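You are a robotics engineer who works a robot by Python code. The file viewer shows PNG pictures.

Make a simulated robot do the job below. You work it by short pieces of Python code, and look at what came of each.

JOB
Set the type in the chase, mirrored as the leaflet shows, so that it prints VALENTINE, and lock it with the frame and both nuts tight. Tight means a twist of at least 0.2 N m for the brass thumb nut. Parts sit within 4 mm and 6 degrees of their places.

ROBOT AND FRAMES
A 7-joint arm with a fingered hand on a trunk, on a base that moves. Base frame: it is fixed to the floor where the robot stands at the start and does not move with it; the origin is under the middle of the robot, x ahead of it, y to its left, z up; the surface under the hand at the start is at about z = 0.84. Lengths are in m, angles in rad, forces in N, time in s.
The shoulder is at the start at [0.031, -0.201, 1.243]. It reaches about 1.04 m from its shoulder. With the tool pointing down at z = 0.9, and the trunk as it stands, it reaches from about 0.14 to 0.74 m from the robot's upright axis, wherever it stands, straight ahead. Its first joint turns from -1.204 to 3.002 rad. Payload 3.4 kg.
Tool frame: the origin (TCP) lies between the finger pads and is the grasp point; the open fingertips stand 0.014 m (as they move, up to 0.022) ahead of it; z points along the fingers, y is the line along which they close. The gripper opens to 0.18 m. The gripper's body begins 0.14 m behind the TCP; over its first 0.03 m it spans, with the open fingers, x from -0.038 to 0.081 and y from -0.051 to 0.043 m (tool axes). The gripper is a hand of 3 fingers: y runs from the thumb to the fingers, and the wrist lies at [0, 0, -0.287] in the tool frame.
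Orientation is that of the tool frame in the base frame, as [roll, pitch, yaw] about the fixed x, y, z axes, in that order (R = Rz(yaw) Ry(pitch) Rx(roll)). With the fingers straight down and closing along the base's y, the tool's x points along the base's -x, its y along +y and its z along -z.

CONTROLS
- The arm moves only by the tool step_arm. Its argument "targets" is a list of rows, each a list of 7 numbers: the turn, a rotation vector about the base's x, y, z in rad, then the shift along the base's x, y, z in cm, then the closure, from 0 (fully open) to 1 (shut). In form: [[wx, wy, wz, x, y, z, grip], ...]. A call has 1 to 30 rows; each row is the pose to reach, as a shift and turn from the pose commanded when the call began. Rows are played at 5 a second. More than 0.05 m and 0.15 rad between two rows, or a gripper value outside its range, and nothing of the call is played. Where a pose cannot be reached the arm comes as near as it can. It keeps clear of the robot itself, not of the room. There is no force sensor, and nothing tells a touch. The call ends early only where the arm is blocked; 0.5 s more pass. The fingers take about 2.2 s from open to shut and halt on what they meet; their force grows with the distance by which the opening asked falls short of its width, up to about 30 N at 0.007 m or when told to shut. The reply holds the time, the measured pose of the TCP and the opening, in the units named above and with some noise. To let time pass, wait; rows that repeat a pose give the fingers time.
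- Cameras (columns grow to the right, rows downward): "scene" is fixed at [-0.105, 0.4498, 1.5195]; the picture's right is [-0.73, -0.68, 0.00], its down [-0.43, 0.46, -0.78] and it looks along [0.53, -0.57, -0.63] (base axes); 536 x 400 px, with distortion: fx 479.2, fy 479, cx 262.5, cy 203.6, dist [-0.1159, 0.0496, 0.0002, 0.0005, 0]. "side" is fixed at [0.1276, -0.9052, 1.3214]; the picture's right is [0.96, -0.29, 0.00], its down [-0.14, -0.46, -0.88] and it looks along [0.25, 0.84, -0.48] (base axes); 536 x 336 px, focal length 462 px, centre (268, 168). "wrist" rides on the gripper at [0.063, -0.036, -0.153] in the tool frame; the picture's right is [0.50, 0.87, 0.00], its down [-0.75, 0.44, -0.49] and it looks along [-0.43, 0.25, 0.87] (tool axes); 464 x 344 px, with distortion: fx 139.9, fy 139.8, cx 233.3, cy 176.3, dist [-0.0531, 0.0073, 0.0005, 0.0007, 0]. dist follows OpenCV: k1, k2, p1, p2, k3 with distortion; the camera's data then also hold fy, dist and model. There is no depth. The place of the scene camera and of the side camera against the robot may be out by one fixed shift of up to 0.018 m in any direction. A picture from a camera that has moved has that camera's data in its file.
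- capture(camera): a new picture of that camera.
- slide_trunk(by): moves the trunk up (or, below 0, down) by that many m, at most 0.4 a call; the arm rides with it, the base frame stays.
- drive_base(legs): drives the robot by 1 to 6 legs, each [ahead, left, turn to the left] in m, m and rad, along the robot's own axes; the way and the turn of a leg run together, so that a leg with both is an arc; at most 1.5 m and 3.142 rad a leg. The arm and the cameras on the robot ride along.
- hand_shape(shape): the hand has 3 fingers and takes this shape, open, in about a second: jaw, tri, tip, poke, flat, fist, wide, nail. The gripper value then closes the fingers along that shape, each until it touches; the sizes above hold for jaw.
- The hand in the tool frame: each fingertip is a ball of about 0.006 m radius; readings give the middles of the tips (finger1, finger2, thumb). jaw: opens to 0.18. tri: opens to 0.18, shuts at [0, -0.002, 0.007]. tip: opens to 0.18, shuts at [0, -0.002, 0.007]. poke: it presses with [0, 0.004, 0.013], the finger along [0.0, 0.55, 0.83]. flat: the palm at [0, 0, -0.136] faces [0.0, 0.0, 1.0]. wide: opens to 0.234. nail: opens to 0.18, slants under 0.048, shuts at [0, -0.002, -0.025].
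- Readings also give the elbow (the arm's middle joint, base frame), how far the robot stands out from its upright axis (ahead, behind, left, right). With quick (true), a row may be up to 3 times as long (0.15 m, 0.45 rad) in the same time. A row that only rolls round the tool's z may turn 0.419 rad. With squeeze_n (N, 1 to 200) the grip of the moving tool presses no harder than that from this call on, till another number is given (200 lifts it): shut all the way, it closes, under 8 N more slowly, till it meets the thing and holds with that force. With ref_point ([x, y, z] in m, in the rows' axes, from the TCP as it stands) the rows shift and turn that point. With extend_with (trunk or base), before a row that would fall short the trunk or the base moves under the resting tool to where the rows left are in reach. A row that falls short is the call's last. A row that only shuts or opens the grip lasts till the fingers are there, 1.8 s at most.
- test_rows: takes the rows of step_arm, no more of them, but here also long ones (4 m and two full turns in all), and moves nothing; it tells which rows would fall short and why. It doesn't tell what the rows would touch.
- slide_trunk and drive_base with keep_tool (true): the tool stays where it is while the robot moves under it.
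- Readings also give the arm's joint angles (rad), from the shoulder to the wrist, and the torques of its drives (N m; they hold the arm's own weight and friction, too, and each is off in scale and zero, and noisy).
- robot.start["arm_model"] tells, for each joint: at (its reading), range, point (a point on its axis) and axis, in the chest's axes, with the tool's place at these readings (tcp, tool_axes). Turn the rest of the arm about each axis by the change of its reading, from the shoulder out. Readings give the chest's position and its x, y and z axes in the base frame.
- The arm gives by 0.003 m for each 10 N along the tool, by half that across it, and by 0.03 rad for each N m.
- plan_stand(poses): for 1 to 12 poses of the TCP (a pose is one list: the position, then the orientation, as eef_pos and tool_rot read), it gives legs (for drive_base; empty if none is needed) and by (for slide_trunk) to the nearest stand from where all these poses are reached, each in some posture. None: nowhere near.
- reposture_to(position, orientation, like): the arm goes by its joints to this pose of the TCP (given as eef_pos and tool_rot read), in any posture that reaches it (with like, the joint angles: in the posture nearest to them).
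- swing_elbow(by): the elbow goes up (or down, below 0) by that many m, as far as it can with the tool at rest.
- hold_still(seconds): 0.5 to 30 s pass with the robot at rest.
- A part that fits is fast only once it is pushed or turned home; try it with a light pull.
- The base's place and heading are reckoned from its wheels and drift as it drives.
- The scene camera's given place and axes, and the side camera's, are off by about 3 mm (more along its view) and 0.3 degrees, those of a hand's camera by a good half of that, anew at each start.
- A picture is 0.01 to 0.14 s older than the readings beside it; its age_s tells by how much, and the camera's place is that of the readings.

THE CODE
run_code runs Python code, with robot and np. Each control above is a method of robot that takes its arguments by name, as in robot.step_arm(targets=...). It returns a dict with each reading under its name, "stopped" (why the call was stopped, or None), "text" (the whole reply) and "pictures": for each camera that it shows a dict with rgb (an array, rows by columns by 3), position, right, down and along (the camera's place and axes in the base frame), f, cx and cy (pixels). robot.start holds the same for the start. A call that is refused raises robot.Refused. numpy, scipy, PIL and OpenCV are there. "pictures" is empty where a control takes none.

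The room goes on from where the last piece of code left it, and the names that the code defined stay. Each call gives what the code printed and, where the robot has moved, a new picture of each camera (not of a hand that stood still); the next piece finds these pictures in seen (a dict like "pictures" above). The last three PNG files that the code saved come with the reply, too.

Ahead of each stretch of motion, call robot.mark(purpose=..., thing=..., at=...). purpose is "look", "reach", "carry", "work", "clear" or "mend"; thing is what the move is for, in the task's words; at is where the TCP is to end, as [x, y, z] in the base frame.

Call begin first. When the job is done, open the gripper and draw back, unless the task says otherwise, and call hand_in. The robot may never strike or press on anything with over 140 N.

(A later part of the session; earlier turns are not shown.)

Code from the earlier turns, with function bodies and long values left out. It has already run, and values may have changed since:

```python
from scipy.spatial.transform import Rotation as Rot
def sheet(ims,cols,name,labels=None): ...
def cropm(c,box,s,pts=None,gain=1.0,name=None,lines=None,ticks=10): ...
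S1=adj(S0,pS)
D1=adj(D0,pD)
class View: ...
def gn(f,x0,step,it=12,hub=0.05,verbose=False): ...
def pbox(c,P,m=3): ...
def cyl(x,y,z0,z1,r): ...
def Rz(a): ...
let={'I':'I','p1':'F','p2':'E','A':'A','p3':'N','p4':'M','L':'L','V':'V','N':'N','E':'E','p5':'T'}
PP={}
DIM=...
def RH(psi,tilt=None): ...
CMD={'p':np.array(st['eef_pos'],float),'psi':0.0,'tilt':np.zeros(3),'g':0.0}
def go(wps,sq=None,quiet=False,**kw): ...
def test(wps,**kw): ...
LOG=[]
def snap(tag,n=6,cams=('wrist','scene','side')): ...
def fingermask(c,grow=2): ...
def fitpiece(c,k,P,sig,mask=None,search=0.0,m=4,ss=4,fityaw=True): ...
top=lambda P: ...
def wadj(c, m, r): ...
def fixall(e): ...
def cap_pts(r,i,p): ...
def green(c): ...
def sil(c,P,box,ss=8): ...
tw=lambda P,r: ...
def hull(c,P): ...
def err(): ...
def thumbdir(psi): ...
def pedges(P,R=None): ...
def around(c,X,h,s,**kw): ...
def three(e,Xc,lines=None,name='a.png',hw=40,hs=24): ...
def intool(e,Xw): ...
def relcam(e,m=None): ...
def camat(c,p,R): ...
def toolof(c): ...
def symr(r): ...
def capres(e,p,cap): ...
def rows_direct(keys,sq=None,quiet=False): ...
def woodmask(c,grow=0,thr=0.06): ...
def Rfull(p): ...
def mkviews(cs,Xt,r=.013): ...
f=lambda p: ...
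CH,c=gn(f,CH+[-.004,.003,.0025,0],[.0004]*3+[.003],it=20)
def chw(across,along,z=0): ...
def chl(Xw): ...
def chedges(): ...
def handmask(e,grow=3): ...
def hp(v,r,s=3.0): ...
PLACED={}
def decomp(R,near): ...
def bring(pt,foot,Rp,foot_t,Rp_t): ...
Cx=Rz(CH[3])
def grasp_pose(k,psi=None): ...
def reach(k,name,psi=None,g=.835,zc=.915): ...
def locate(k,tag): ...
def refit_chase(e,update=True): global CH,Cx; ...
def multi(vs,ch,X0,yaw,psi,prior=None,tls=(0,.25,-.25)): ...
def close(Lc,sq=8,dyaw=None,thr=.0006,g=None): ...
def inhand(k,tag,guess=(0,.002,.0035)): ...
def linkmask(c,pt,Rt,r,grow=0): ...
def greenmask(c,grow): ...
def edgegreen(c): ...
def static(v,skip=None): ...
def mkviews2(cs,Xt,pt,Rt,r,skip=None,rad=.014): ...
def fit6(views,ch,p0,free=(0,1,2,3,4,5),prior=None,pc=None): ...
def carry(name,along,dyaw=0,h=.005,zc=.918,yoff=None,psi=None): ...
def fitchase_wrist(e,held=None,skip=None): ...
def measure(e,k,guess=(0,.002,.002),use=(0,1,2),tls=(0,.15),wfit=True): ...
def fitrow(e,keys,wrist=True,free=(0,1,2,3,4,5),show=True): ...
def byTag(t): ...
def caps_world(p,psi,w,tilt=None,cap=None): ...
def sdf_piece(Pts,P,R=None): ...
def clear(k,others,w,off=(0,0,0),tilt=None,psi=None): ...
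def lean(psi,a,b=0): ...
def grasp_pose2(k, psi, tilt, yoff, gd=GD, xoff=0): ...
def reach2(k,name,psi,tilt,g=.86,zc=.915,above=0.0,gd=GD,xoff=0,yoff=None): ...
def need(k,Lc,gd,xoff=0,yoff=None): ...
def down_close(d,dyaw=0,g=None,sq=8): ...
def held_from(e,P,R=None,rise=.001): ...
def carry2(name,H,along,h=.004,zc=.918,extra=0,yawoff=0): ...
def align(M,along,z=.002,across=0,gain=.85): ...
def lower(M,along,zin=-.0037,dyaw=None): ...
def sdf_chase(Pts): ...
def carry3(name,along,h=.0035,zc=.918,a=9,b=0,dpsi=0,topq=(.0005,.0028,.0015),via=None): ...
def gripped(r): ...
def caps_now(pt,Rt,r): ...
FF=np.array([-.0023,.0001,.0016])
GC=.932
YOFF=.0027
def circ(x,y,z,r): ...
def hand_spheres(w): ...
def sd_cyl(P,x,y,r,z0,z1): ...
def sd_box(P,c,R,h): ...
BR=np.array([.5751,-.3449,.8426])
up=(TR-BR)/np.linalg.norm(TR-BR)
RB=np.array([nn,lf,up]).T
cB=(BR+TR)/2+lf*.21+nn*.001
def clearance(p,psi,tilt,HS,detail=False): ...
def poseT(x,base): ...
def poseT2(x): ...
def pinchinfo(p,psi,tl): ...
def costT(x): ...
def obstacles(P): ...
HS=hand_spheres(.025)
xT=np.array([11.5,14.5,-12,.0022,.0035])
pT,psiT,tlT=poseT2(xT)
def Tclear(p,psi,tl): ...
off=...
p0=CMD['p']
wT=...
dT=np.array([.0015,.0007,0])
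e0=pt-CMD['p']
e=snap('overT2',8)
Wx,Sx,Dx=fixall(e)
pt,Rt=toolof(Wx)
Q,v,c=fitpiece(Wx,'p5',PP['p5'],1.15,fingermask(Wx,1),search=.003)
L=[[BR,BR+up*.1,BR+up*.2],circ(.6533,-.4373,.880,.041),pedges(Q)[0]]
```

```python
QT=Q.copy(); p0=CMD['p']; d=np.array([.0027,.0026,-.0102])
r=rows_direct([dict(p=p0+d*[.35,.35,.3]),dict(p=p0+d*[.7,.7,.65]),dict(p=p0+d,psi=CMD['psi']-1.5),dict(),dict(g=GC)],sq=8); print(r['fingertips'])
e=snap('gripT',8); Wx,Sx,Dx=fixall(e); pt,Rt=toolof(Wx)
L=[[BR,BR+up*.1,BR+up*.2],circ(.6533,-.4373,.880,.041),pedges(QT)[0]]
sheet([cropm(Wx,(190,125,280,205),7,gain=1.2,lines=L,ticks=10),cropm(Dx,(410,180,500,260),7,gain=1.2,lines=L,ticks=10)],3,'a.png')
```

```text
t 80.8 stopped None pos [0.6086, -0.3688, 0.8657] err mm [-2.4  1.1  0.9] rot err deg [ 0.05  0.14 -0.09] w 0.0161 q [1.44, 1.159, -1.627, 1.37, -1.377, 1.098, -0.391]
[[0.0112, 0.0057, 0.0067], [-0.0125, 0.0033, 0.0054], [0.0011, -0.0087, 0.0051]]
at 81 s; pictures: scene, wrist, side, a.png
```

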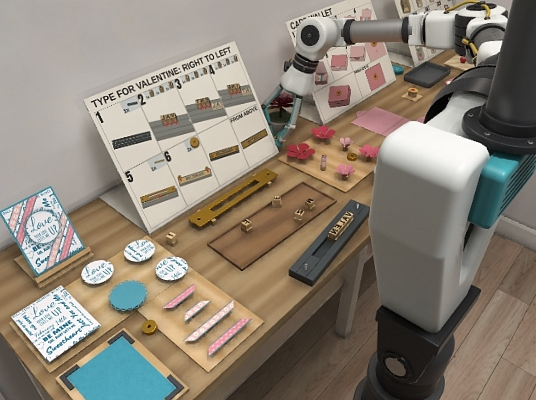

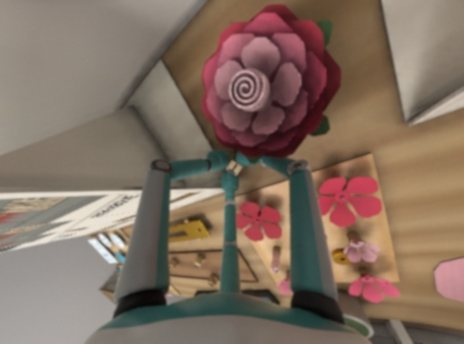

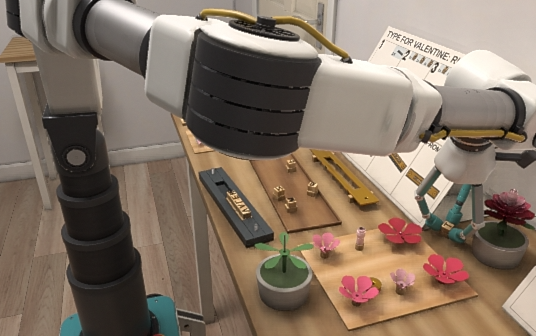

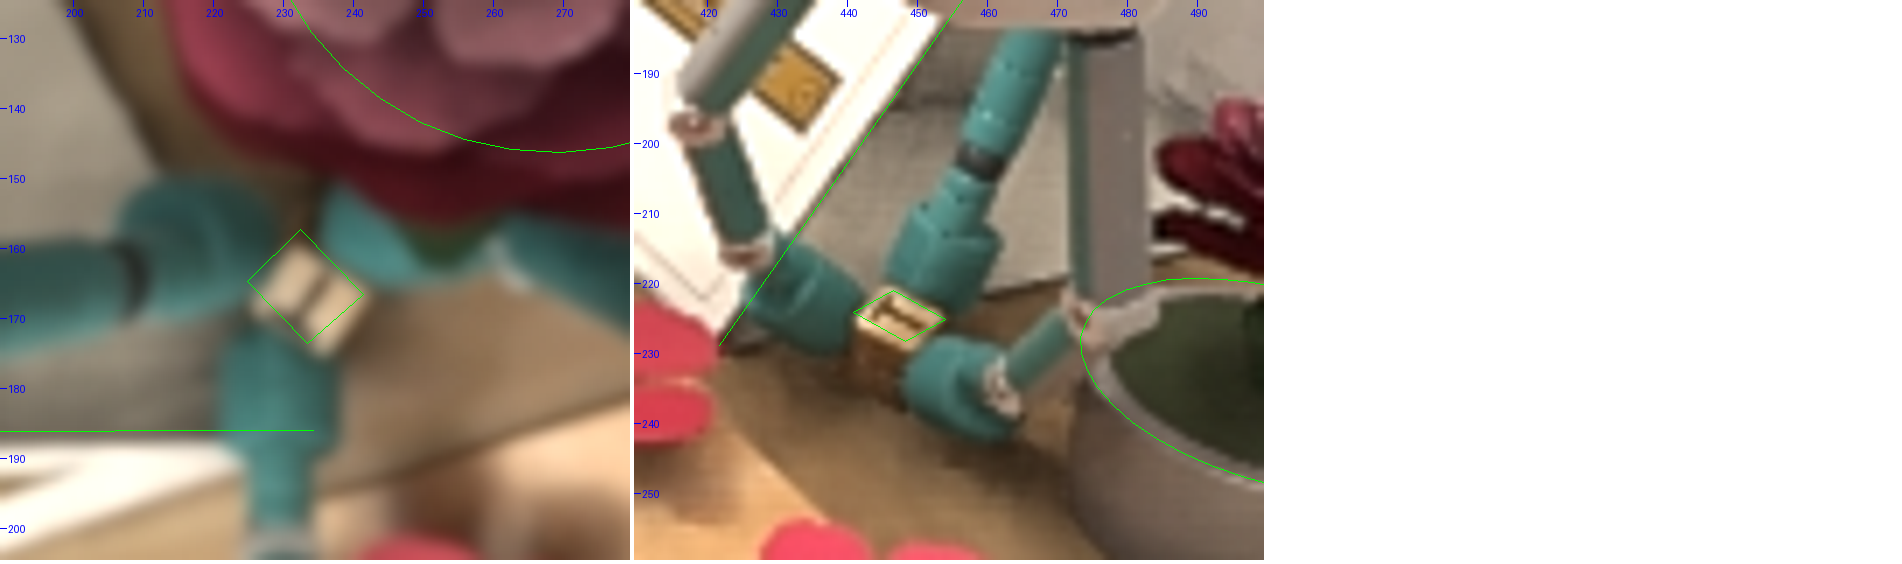

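```python
p0=CMD['p']; SP=np.array([.312,.008,.8385]); a=42.0
tl2=Rz(np.radians(a-CMD['psi']))@CMD['tilt']*.65
tgt=SP+[0,0,.022+.010]-RH(a,tl2)@[0,.004,.003]
w_=[dict(p=p0+off[2],v=.006),dict(p=p0+off[3],v=.009),dict(p=p0+off[4],v=.013),dict(p=p0+off[5],v=.02),dict(p=p0+off[6],v=.03),dict(p=p0+off[7],v=.035),
    dict(p=np.r_[(tgt-FF)[:2]+[.012,-.022],.925],psi=a,tilt=tl2,v=.04),dict(p=tgt-FF+[0,0,.016],v=.02),dict(p=tgt-FF,v=.007)]
test(w_)
robot.mark(purpose='carry',thing='type T',at=(tgt-[0,0,.01]).tolist())
r=go(w_); print(r['fingertips'])
def measure_free(e,k,yaw,guess,tilts=((0,0),)):
    Wx,Sx,Dx=fixall(e); pt,Rt=toolof(Wx); X0=pt+Rt@guess; vs=[]
    for c in(Wx,Sx,Dx):
        w=c['f']<200; m=(greenmask(c,2) if w else edgegreen(c)&linkmask(c,pt,Rt,e['r']))
        vs.append(View(c,pbox(c,cyl(X0[0],X0[1],X0[2]-.023,X0[2]+.001,.015),2 if w else 1),4 if w else 6,1.15 if w else .22,m))
    pr=(.02,.02,.01,1,.3,.3); p0=np.r_[X0,yaw,0,0]
    res_=[fit6(vs,let[k],[*(X0+Rt@[0,dy,dz]),yaw,tx,ty],prior=pr,pc=p0) for tx,ty in tilts for dy,dz in((0,0),(.002,0),(-.002,0),(0,.002))]
    p,c=fit6(vs,let[k],min(res_,key=lambda o:o[1])[0],prior=pr,pc=p0); foot=p[:3]-Rfull(p)@[0,0,DIM['H']]
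    print('top',p[:3],'foot',foot,'yaw',np.degrees(p[3]).round(1),'tilt',np.degrees(p[4:]).round(1),round(c,2),'tool',(Rt.T@(p[:3]-pt)*1000).round(1))
    L=pedges(np.r_[foot,0],Rfull(p))[::2]; Xc=X0-[0,0,.008]
    sheet([x.show(8) for x in vs],3,'b.png'); sheet([around(Wx,Xc,22,12,gain=1.3,lines=L),around(Sx,Xc,16,16,gain=1.4,lines=L),around(Dx,Xc,14,18,gain=1.4,lines=L)],3,'a.png')
    return dict(pt=pt,Rt=Rt,p=p,foot=foot,R=Rfull(p))
e=snap('overSpot',8); M=measure_free(e,'p5',np.radians(a-10),(0,.004,.002),tilts=((0,0),(.15,.15),(-.15,-.15)))
```

```text
25 rows: every row is in reach
t 86.4 stopped None pos [0.3143, 0.006, 0.8736] err mm [-2.   0.7  1. ] rot err deg [ 0.38  0.05 -0.08] w 0.015 q [1.496, 0.309, -1.682, 2.201, -1.894, 1.67, 2.737]
[[0.0121, 0.0045, 0.0069], [-0.0133, 0.0035, 0.0065], [0.0002, -0.0062, 0.0041]]
top [0.3104 0.012  0.8707] foot [0.3168 0.008  0.85  ] yaw 39.0 tilt [-10.5 -17. ] 1.46 tool [0.4 6.6 2.5]
at 86 s; pictures: scene, wrist, side, b.png, a.png
```

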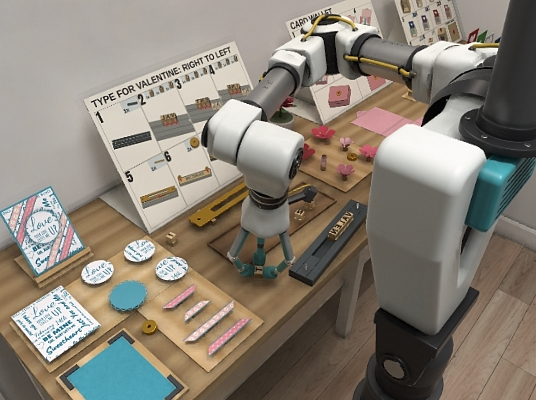

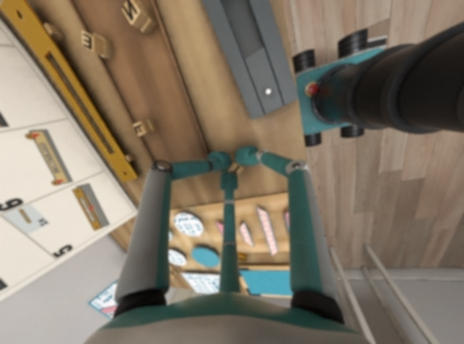

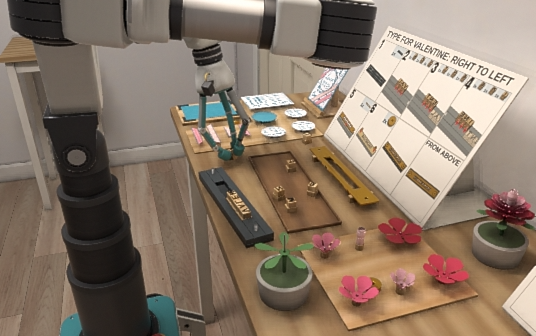

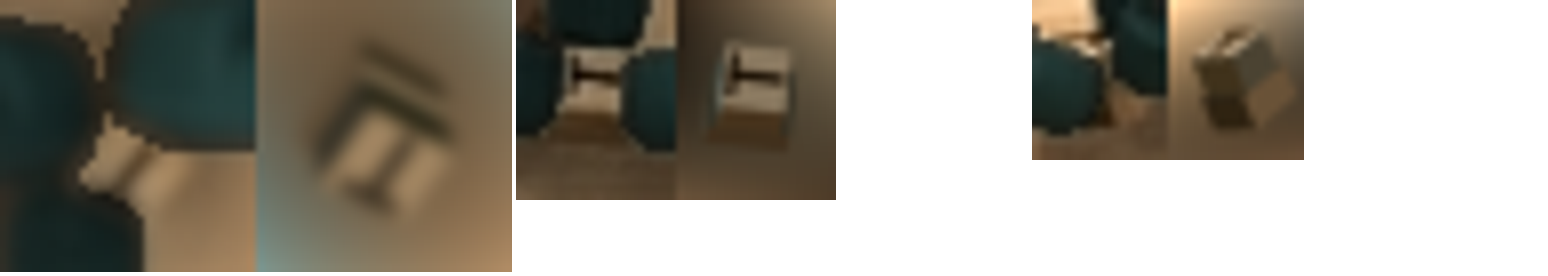

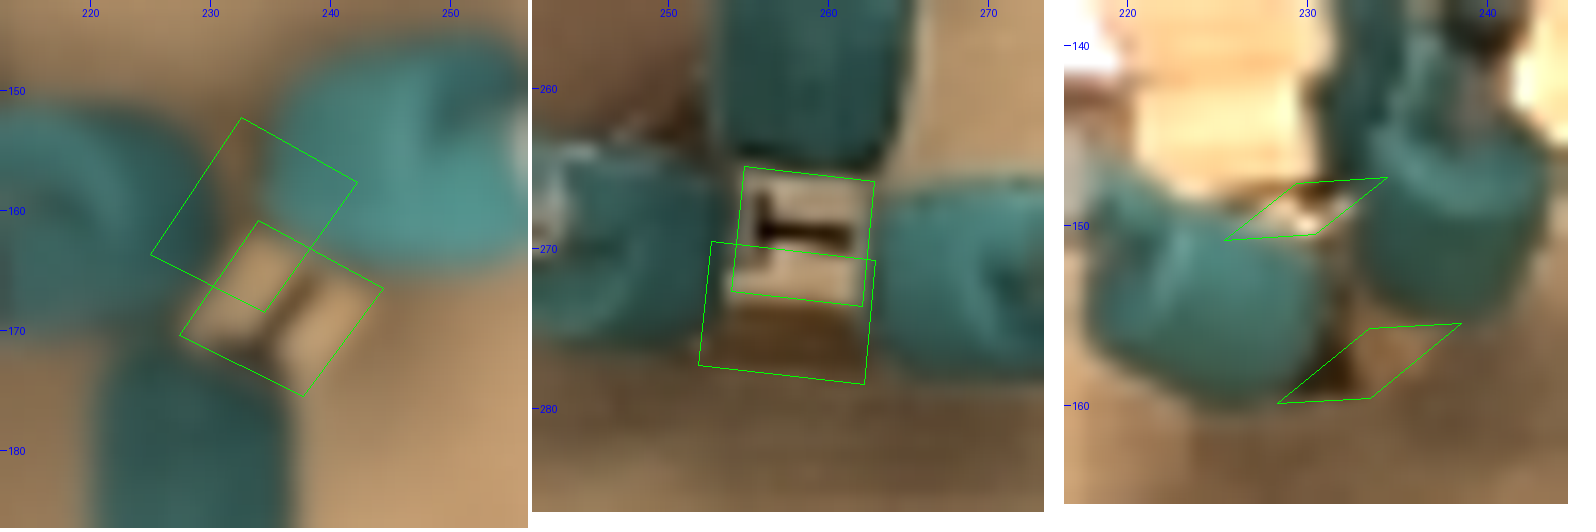

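```python
dR=Rot.from_rotvec(-np.r_[M['p'][4:],0]*.85).as_matrix()
k=bring(M['pt'],M['p'][:3],np.eye(3),SP+[0,0,.0232],dR); print(k)
C=caps_now(k['p']+M['pt']-CMD['p'],dR@M['Rt'],e['r']); print([round(float(c[:,2].min()-.8385)*1000,1) for c in C])
r=go([dict(p=k['p']+[0,0,.006],psi=k['psi'],tilt=k['tilt'],w=6,v=.004),dict(p=k['p'],v=.003)]); print(r['fingertips'])
e=snap('downSpot',8); M=measure_free(e,'p5',np.radians(39),M['Rt'].T@(M['p'][:3]-M['pt']))
```

```text
{'p': array([0.3187, 0.0008, 0.8618]), 'psi': np.float64(41.8857004521977), 'tilt': array([3.1499, 3.6244, 0.    ])}
[7.2, 7.3, 7.9]
t 88.1 stopped None pos [0.317, 0.0011, 0.8652] err mm [-1.7  0.3  3.4] rot err deg [ 0.14 -0.21  0.06] w 0.0146 q [1.41, 0.522, -1.613, 2.112, -1.737, 1.484, 2.429]
[[0.0129, 0.0031, 0.0068], [-0.0122, 0.0031, 0.0069], [-0.0007, -0.0062, 0.0042]]
top [0.3129 0.0074 0.8618] foot [0.3135 0.0051 0.8399] yaw 39.6 tilt [-5.8 -1.6] 2.51 tool [-0.4  6.7  1.9]
at 88 s; pictures: scene, wrist, side, b.png, a.png
```

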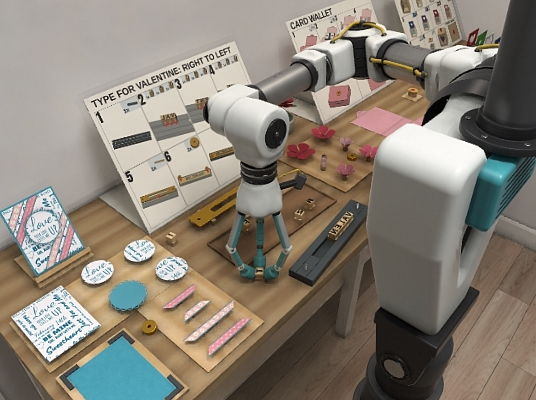

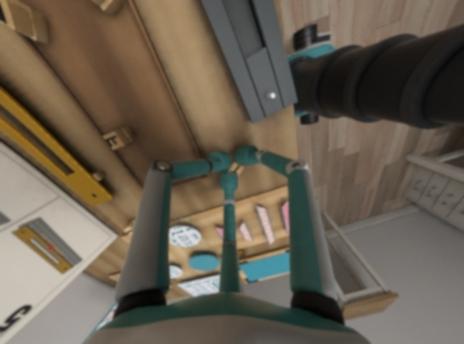

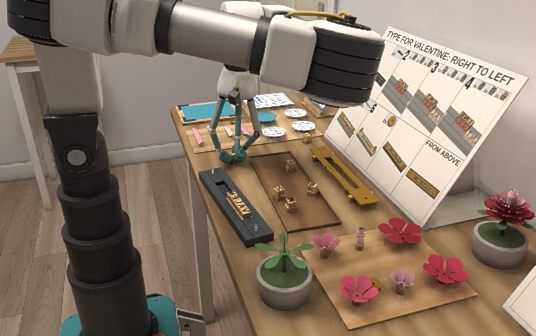

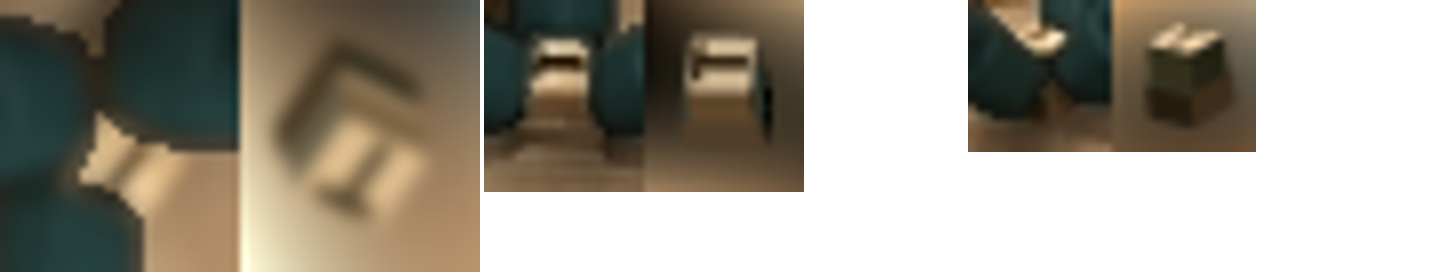

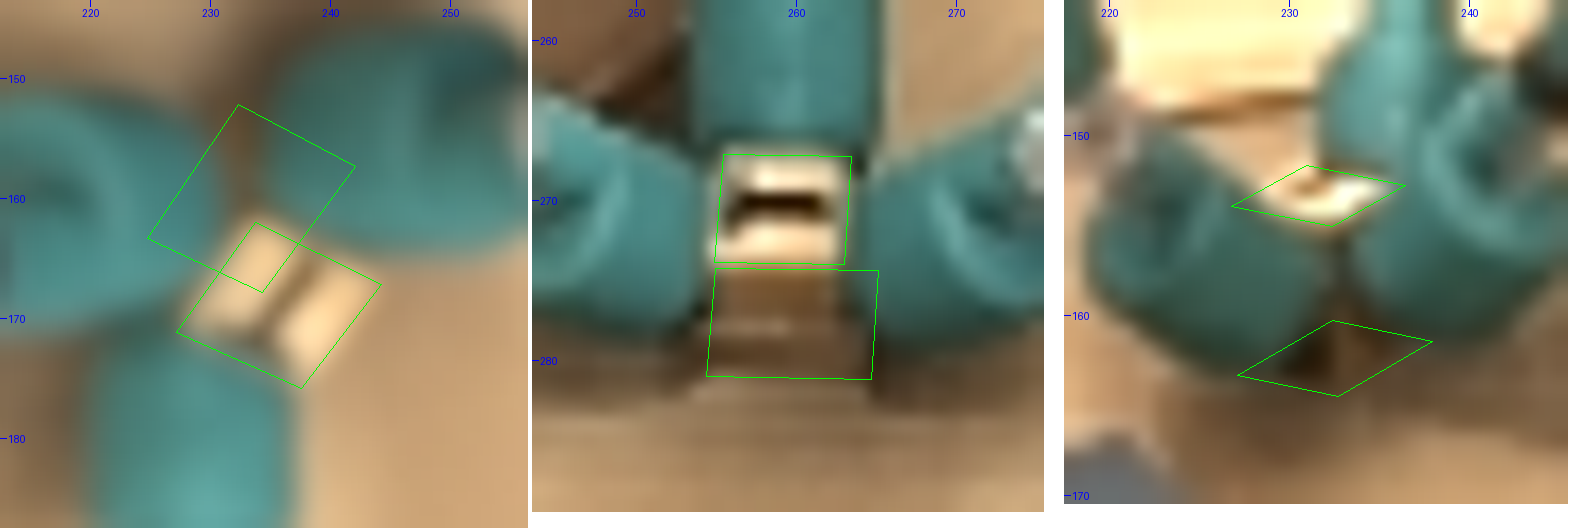

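```python
r=rows_direct([dict(p=CMD['p']-[0,0,.0006]),dict(g=.86)]); print(r['fingertips'])
e=snap('relSpot',4); Wx,Sx,Dx=fixall(e)
PP['p5']=np.r_[.3135,.0055,.8383,np.radians(39.6)]
Q,v,c=fitpiece(Sx,'p5',PP['p5'],.22,edgegreen(Sx),search=.002,m=2,ss=5); Q2,v2,c2=fitpiece(Wx,'p5',PP['p5'],1.15,fingermask(Wx,1),search=.003)
print(Q,np.degrees(Q[3]),Q2,np.degrees(Q2[3])); sheet([v.show(10),v2.show(8)],2,'b.png')
t=np.array(r['fingertips'])
if t[0,0]-t[1,0]>.030 and np.linalg.norm((Q-Q2)[:2])<.003:
    PP['p5']=(Q+Q2)/2; psi=np.degrees(PP['p5'][3])+180; tgt=grasp_pose2('p5',psi,[0,0,0],YOFF,.0033); p0=CMD['p']; c=tgt-FF
    robot.mark(purpose='reach',thing='type T',at=tgt.tolist())
    r=go([dict(p=p0+[0,0,.015],v=.008),dict(p=c+[0,0,.017],psi=psi-10,tilt=np.zeros(3),w=8.3),dict(p=c+[0,0,.008],psi=psi,v=.006)])
    Lc=locate('p5','overT3'); d=need('p5',Lc,.0033,0)
```

```text
t 89.2 stopped None pos [0.3158, 0.0025, 0.8636] err mm [-2.9  1.7  2.4] rot err deg [-0.12  0.17  0.06] w 0.0255 q [1.408, 0.518, -1.614, 2.105, -1.731, 1.485, 2.428]
[[0.0175, 0.0103, 0.0067], [-0.0174, 0.0106, 0.007], [0.0004, -0.0186, 0.0069]]
[0.3107 0.0087 0.8383 0.7469] 42.79274940959994 [0.3099 0.0084 0.8383 0.7179] 41.13077665940336
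t 94.9 stopped None pos [0.3091, 0.0107, 0.8703] err mm [-1.7  0.2 -0.1] rot err deg [ 0.08  0.3  -0.08] w 0.0251 q [1.56, 0.412, -1.765, 2.124, -1.717, 1.415, -0.574]
in tool [0.  3.5 9.5] yaw off -2.3 (earlier estimate 0.2 ) vs map [-0.1  0.6] read z 10.0 1.85
need [ 0.5 -0.6 -6. ]
at 95 s; pictures: scene, wrist, side, b.png, a.png
```

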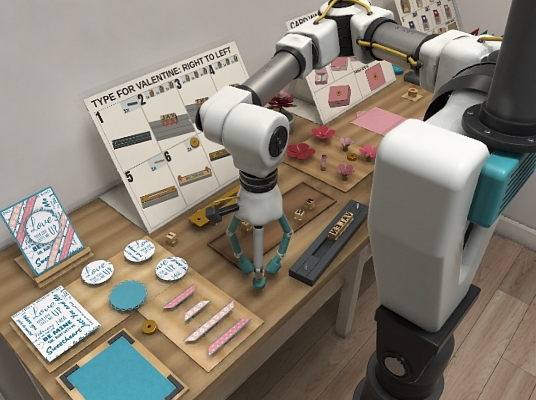

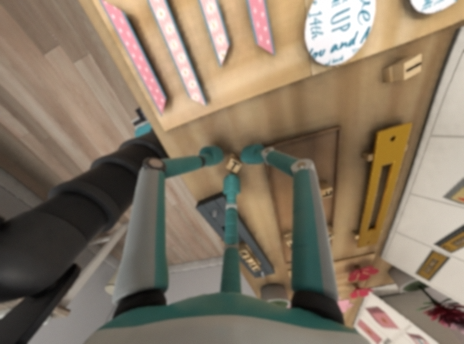

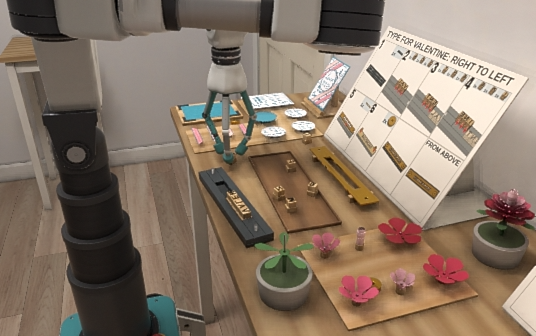

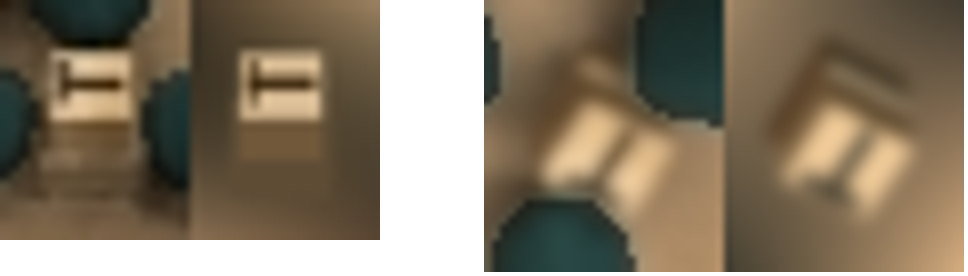

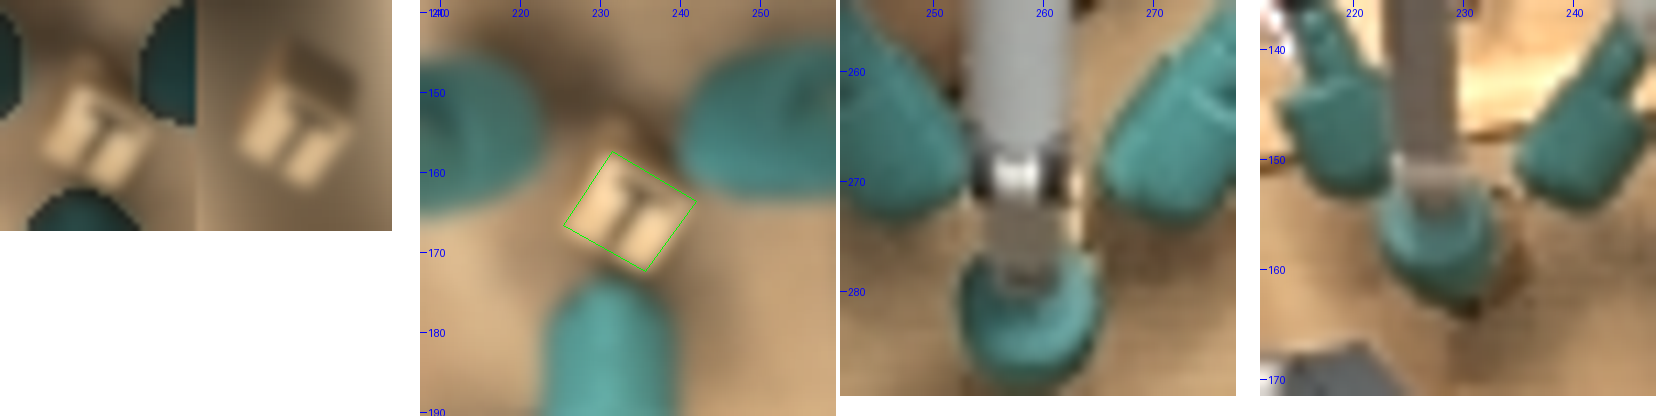

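```python
def predict(r):
    t=np.array(r['fingertips']); return (.0006,t[2,1]+.0137,.0019),float(np.clip(4.5+(.008-t[2,2])*2000,4,13))
def tipguess(r): return np.array(predict(r)[0])
FF=np.array([-.0018,.0002,.0012])
r=down_close(d,dyaw=-1)
if gripped(r):
    tq,a=predict(r); print(tq,a)
    carry3('type T',.0159+.004,h=.0045,a=a,b=-1,topq=tq); e=snap('hoverT',8); M=measure(e,'p5',guess=tipguess(e['r']),tls=(0,.12))
```

```text
t 97.2 stopped None pos [0.3098, 0.0092, 0.8646] err mm [-1.4 -0.7  0.2] rot err deg [-0.14  0.03  0.  ] w 0.015 q [1.553, 0.412, -1.773, 2.121, -1.733, 1.414, -0.559]
[[0.0114, 0.0042, 0.0056], [-0.012, 0.0053, 0.0065], [0.0003, -0.008, 0.0047]]
finger gap 23.4
(0.0006, np.float64(0.0057), 0.0019) 11.1
t 100.5 stopped None pos [0.267, -0.1437, 0.8837] err mm [-2.7 -0.   1.4] rot err deg [0.12 0.04 0.09] w 0.0151 q [1.621, 0.693, -1.85, 2.421, -1.782, 1.581, 0.028]
[[0.0114, 0.0042, 0.0056], [-0.012, 0.0053, 0.0065], [0.0003, -0.008, 0.0047]]
camfix [-0.2  0.8 -1.1  4.5] tcp [-0.1 25.9 26.4] read [-1.5 25.7 27.5]
top [-0.3 20.7 25.6] foot [-0.5 20.3  3.6] yaw 3.5 tilt [-0.9  0.3] 1.532 tool [-0.3  5.   1.8]
at 100 s; pictures: scene, wrist, side, b.png, a.png
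```

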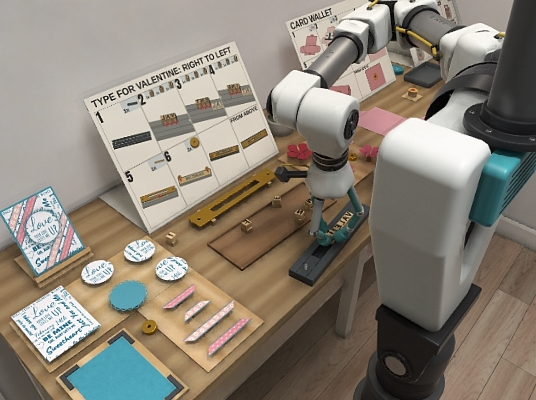

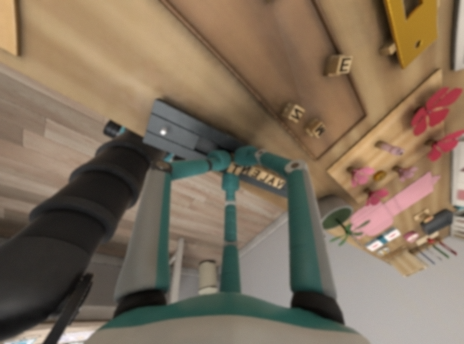

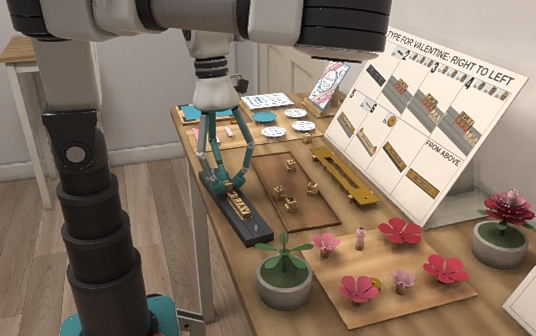

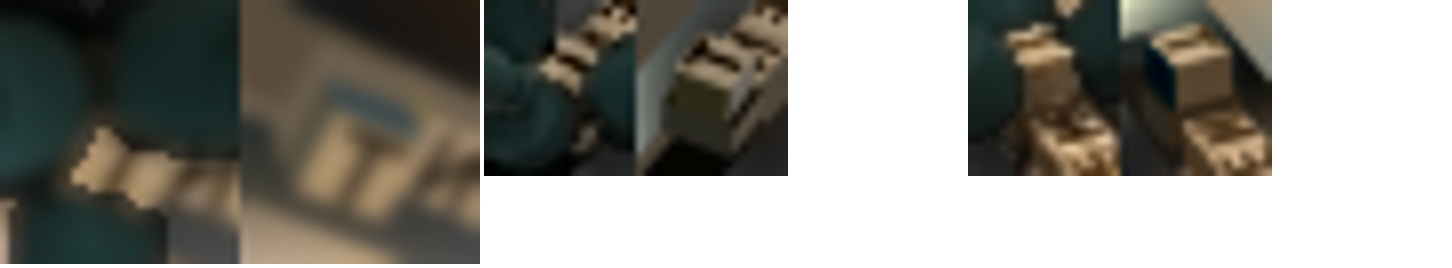

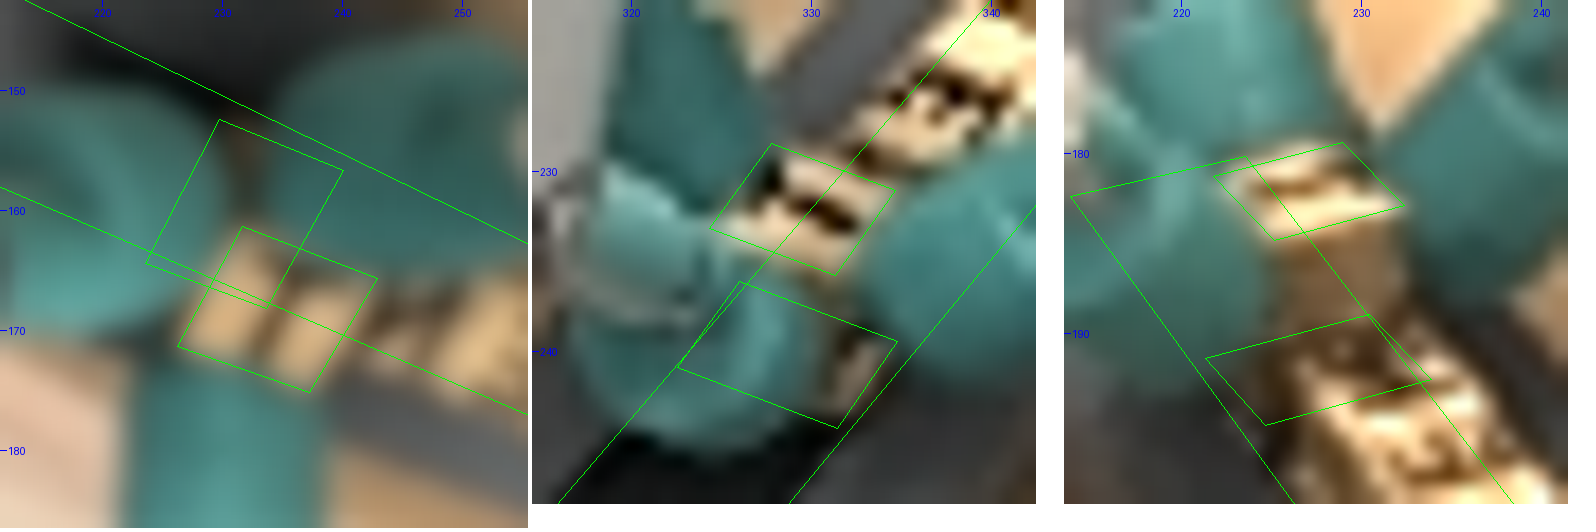

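```python
def lower(M,along,zin=-.0037,dyaw=None):
    f=chl(M['foot']); tp=chl(M['p'][:3]); dyaw=-0.75*np.degrees(M['p'][3]-CH[3]) if dyaw is None else dyaw; p0=CMD['p']; dz=zin-f[2]; da=along-(.6*tp[1]+.4*f[1]); dx=-(.65*f[0]+.35*tp[0])
    pre=min(0,da+.0022)
    ks=[dict(p=p0+Cx@[dx,pre*.6,dz*.15],psi=CMD['psi']+dyaw),dict(p=p0+Cx@[dx,pre,dz*.35]),dict(p=p0+Cx@[dx,pre,dz*.6]),dict(p=p0+Cx@[dx,pre+(da-pre)*.1,dz*.85]),dict(p=p0+Cx@[dx,pre+(da-pre)*.55,dz]),dict(p=p0+Cx@[dx,da,dz])]
    r=rows_direct(ks); print(r['fingertips']); return M['Rt'].T@(M['p'][:3]-M['pt'])
gs=lower(M,.0154); e=snap('inT',8); M=measure(e,'p5',guess=gs,tls=(0,))
```

```text
t 101.8 stopped None pos [0.269, -0.1488, 0.8764] err mm [-1.8 -0.1  1.4] rot err deg [ 0.29  0.04 -0.11] w 0.0148 q [1.606, 0.709, -1.859, 2.417, -1.806, 1.578, 0.063]
[[0.0114, 0.0042, 0.0056], [-0.0122, 0.0066, 0.0063], [0.0003, -0.008, 0.0047]]
camfix [ 1.1  1.4 -0.6  3.1] tcp [ 0.6 22.3 19.7] read [-0.3 20.4 20.2]
top [-0.3 16.4 18.1] foot [ 0.8 16.  -3.9] yaw 2.6 tilt [-1.  -2.8] 1.802 tool [-0.7  5.5  2.6]
at 102 s; pictures: scene, wrist, side, b.png, a.png
```

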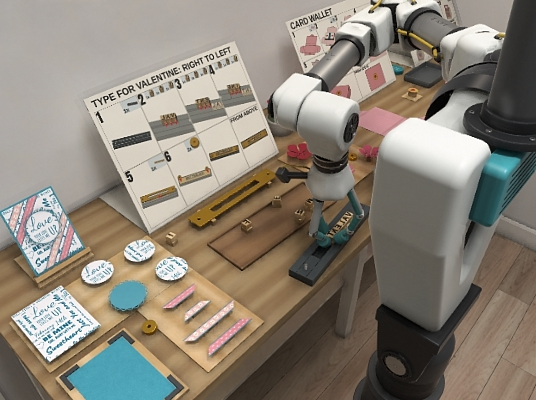

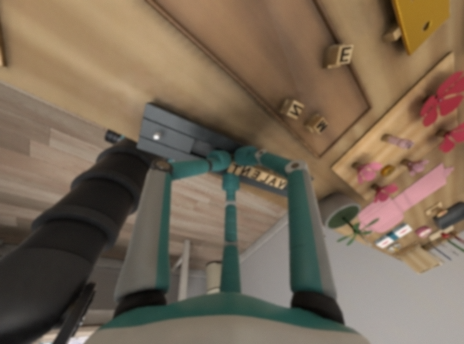

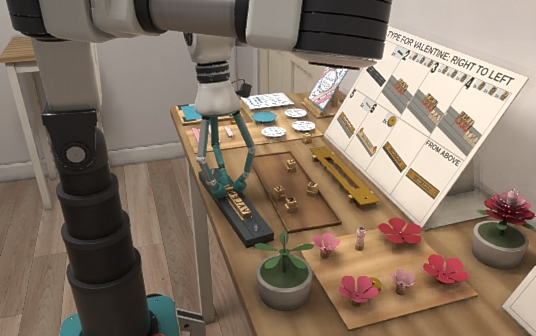

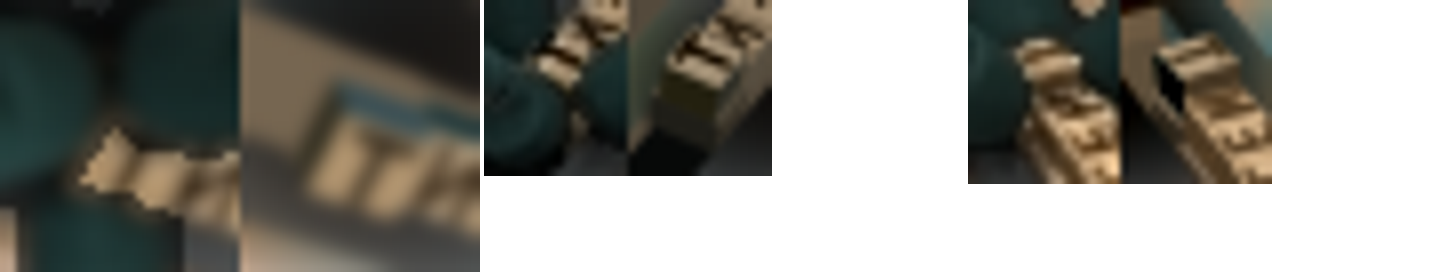

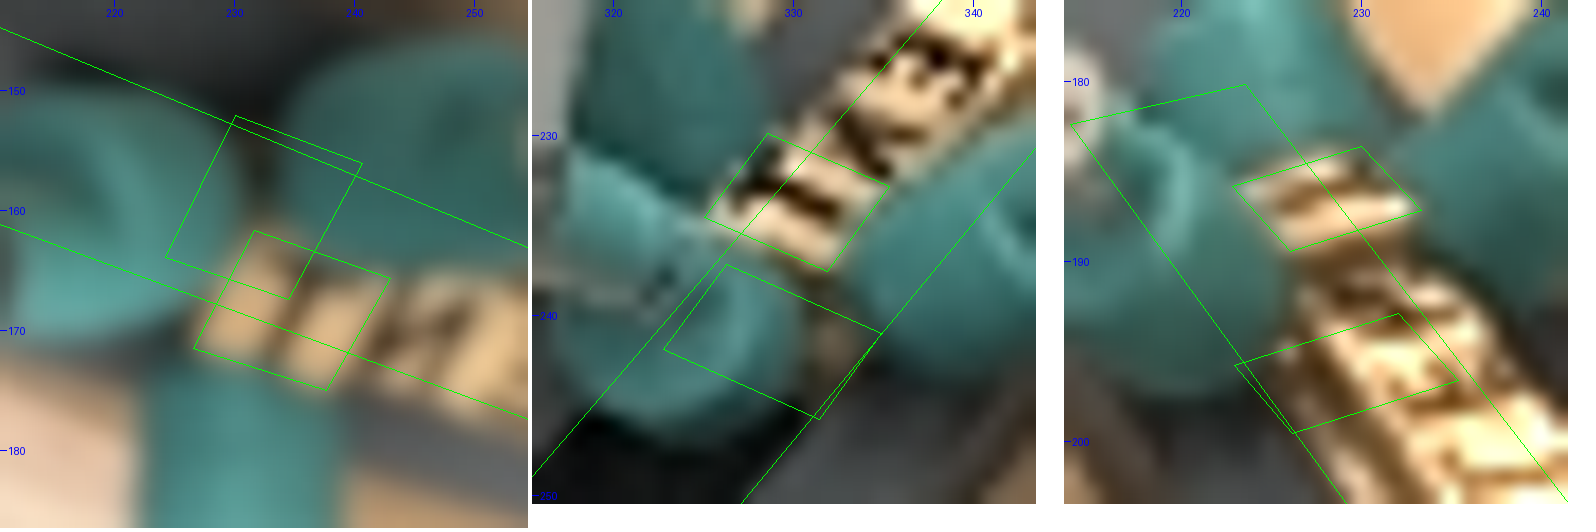

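```python
r=rows_direct([dict(p=CMD['p']+Cx@[0,-.0008,0],psi=CMD['psi']-1),dict(),dict(g=.86)]); print(r['fingertips'])
PLACED['p5']=np.r_[chw(0,.016,-.0096),CH[3]]
e=snap('relT',8); fitrow(e,['p5'])
def fitdisc(cs,x0):
    vs=[View(c,pbox(c,cyl(x0[0],x0[1],x0[2],x0[2],x0[3]),3),3,1.15 if c['f']<200 else .25) for c in cs]
    def f(p):
        out=[]
        for v in vs:
            t=(p[2]-v.o[2])/v.d[...,2]; m=np.hypot(v.o[0]+t*v.d[...,0]-p[0],v.o[1]+t*v.d[...,1]-p[1])<p[3]; out.append(v.fit(m.astype(int),2))
        return np.concatenate(out)
    return gn(f,x0,[.0006]*4,it=20,hub=.1)[0]
Wa=fixall(LOG[1])[0]; Wb=fixall(byTag('overT3'))[0]; Wc_=fixall(byTag('overL'))[0]
c1=fitdisc([S1,D1],[.525,.122,.856,.031]); c2=fitdisc([S1,D1,Wa],[.443,.112,.856,.031]); print(c1,c2)
L=[circ(*c1),circ(*c2),pedges(PP['I'])[0]]
sheet([cropm(S1,(115,222,200,292),7,lines=L,gain=1.1),cropm(D1,(255,100,330,160),8,lines=L),cropm(Wa,(0,0,150,125),4,lines=L,ticks=20),cropm(Wb,(330,0,464,110),4.5,lines=L,ticks=20)],2,'b.png')
```

```text
t 103.6 stopped None pos [0.2694, -0.1482, 0.8764] err mm [-1.5  1.3  1.4] rot err deg [ 0.19  0.28 -0.04] w 0.0252 q [1.604, 0.716, -1.857, 2.414, -1.803, 1.576, 0.07]
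[[0.016, 0.0085, 0.0064], [-0.0169, 0.0094, 0.0068], [-0.0001, -0.0195, 0.007]]
p5 top [-0.1 15.8 12.3] foot [-0.  16.7 -9.7] yaw -0.1 tilt [ 2.2 -0. ] 3.0
[0.5287 0.125  0.8551 0.0309] [0.4439 0.112  0.8556 0.0306]
at 104 s; pictures: scene, wrist, side, a.png, b.png
```

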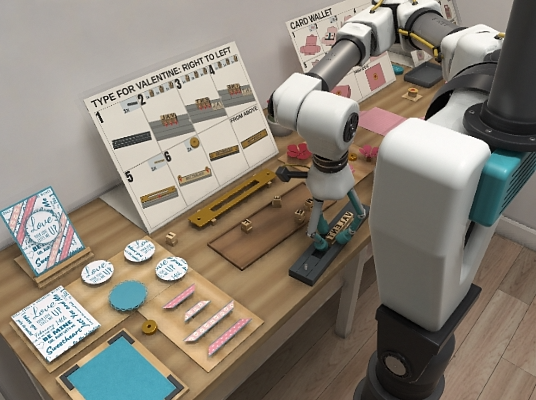

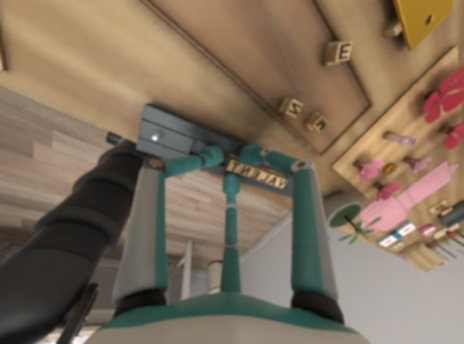

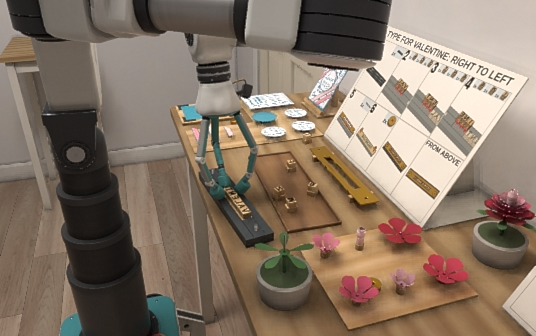

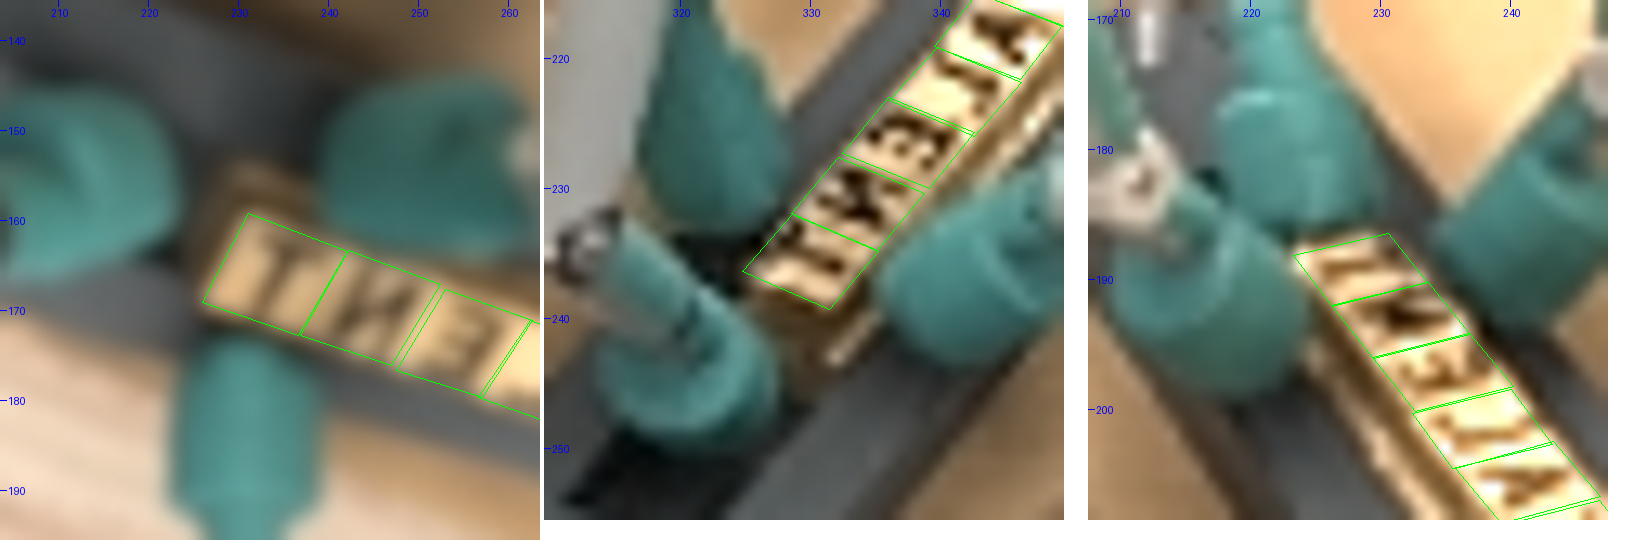

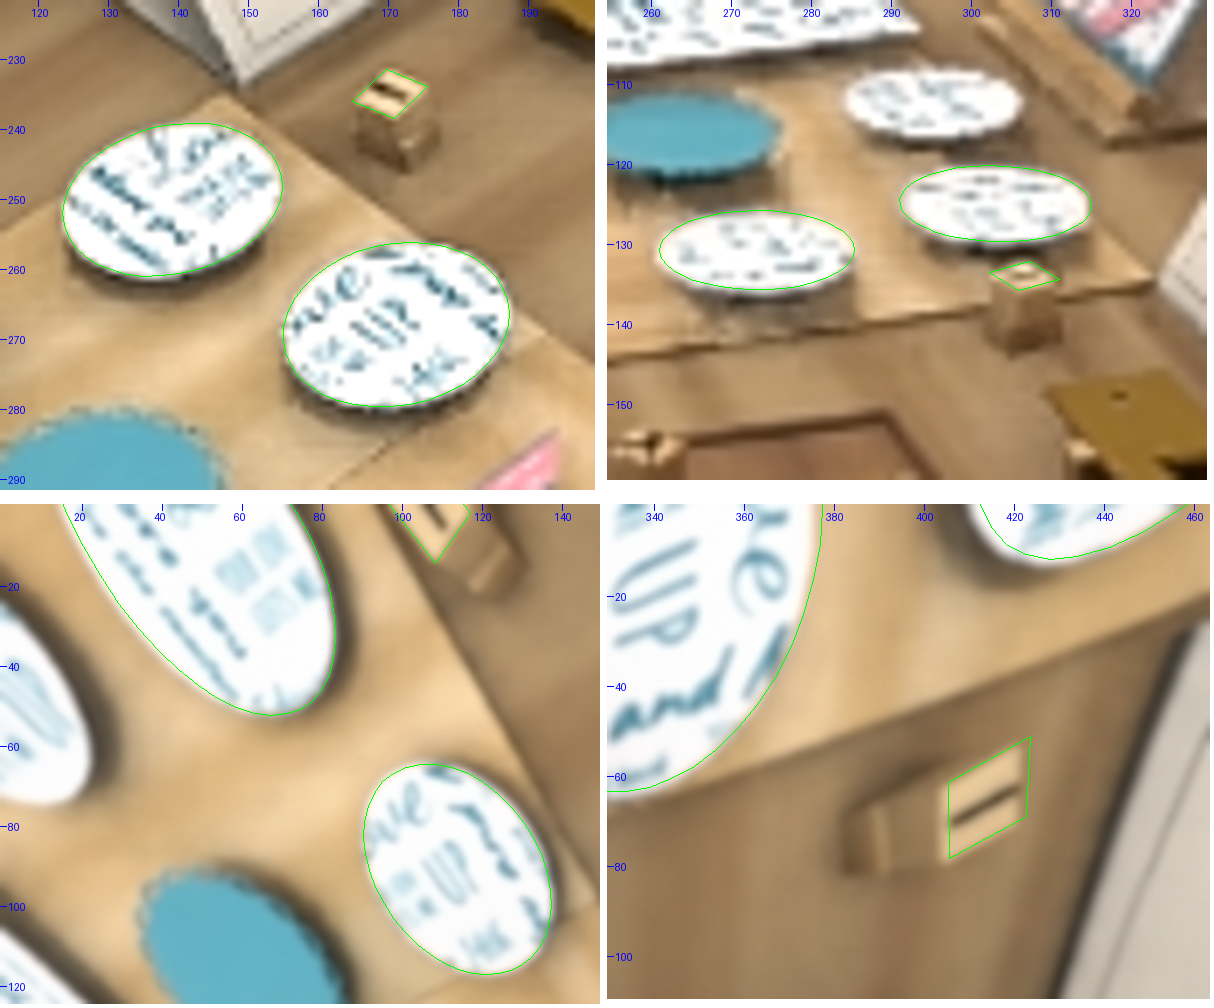

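```python
FR0=np.array([.5161,-.130,.8553]); 
def obst2(P):
    return {'board':sd_box(P,cB,RB,[.002,.21,.153]),'c1':sd_cyl(P,c1[0],c1[1],.031,.84,.856),'c2':sd_cyl(P,c2[0],c2[1],.031,.84,.856),'mat':sd_box(P,np.array([.45,.20,.8385]),np.eye(3),[.2,.123,.003]),
            'frame':sd_box(P,FR0-[0,0,.008],Rz(.022),[.02,.126,.008])}
def cl2(p,psi,tl,HS=HS):
    P=p+HS[0]@RH(psi,tl).T; return {k:(round(float((v-HS[1]).min())*1000,1),int(HS[2][(v-HS[1]).argmin()])) for k,v in obst2(P).items()}
for psi,a in((193.7,0),(196,0),(193.7,-4),(13.7,0)):
    tl=lean(psi,a); print(psi,a,cl2(grasp_pose2('I',psi,tl,YOFF,.0033),psi,tl))
print(np.degrees(PP['p3'][3]))
for psi in(104.8,284.8):
    C=caps_world(grasp_pose2('p3',psi,[0,0,0],YOFF,.0033),psi,.025); print(psi,{o:[round(float(sdf_piece(c,PP[o]))*1000,1) for c in C] for o in('p4','p2')},[round(float(sdf_chase(c))*1000,1) for c in C])
psi=45.3; C=caps_world(grasp_pose2('p2',psi,[0,0,0],YOFF,.0033),psi,.025); print(psi,{o:[round(float(sdf_piece(c,PP[o]))*1000,1) for c in C] for o in('p4','p1')},cl2(grasp_pose2('p2',psi,[0,0,0],YOFF,.0033),psi,[0,0,0]))
```

```text
193.7 0 {'board': (20.6, 0), 'c1': (2.4, 2), 'c2': (23.1, 2), 'mat': (3.7, 2), 'frame': (33.4, 1)}
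196 0 {'board': (20.4, 0), 'c1': (3.3, 2), 'c2': (21.8, 2), 'mat': (3.7, 2), 'frame': (32.3, 1)}
193.7 -4 {'board': (20.1, 0), 'c1': (4.4, 2), 'c2': (24.3, 2), 'mat': (5.9, 2), 'frame': (32.8, 1)}
13.7 0 {'board': (26.3, 1), 'c1': (8.5, 1), 'c2': (20.2, 0), 'mat': (4.5, 1), 'frame': (18.6, 2)}
104.75831122559765
104.8 {'p4': [1.1, 47.2, 33.8], 'p2': [51.8, 64.2, 16.6]} [45.7, 39.2, 81.5]
284.8 {'p4': [49.5, 3.9, 30.1], 'p2': [49.3, 32.0, 72.1]} [61.4, 66.1, 21.7]
45.3 {'p4': [21.1, 68.4, 59.3], 'p1': [94.4, 57.5, 105.9]} {'board': (103.9, 2), 'c1': (231.0, 1), 'c2': (207.6, 1), 'mat': (209.1, 1), 'frame': (30.1, 2)}
at 104 s; pictures: none, as the robot has not moved
```

```python
psi=195.0; tl=lean(psi,-2)
tgt=reach2('I','type I',psi,tl,above=.008,gd=.0033); Lc=locate('I','overI'); d=need('I',Lc,.0033,0)
```

```text
t 107.0 stopped None pos [0.5135, 0.0604, 0.8741] err mm [-0.3  0.   3.1] rot err deg [-0.03  0.05 -0.05] w 0.0239 q [1.511, 0.298, -1.672, 1.456, -1.627, 1.405, -0.668]
in tool [-1.4  2.6 11.8] yaw off -1.4 (earlier estimate -1.0 ) vs map [0.5 0.3] read z 13.7 2.12
need [-1.4 -0.1 -9. ]
at 107 s; pictures: scene, wrist, side, a.png
```

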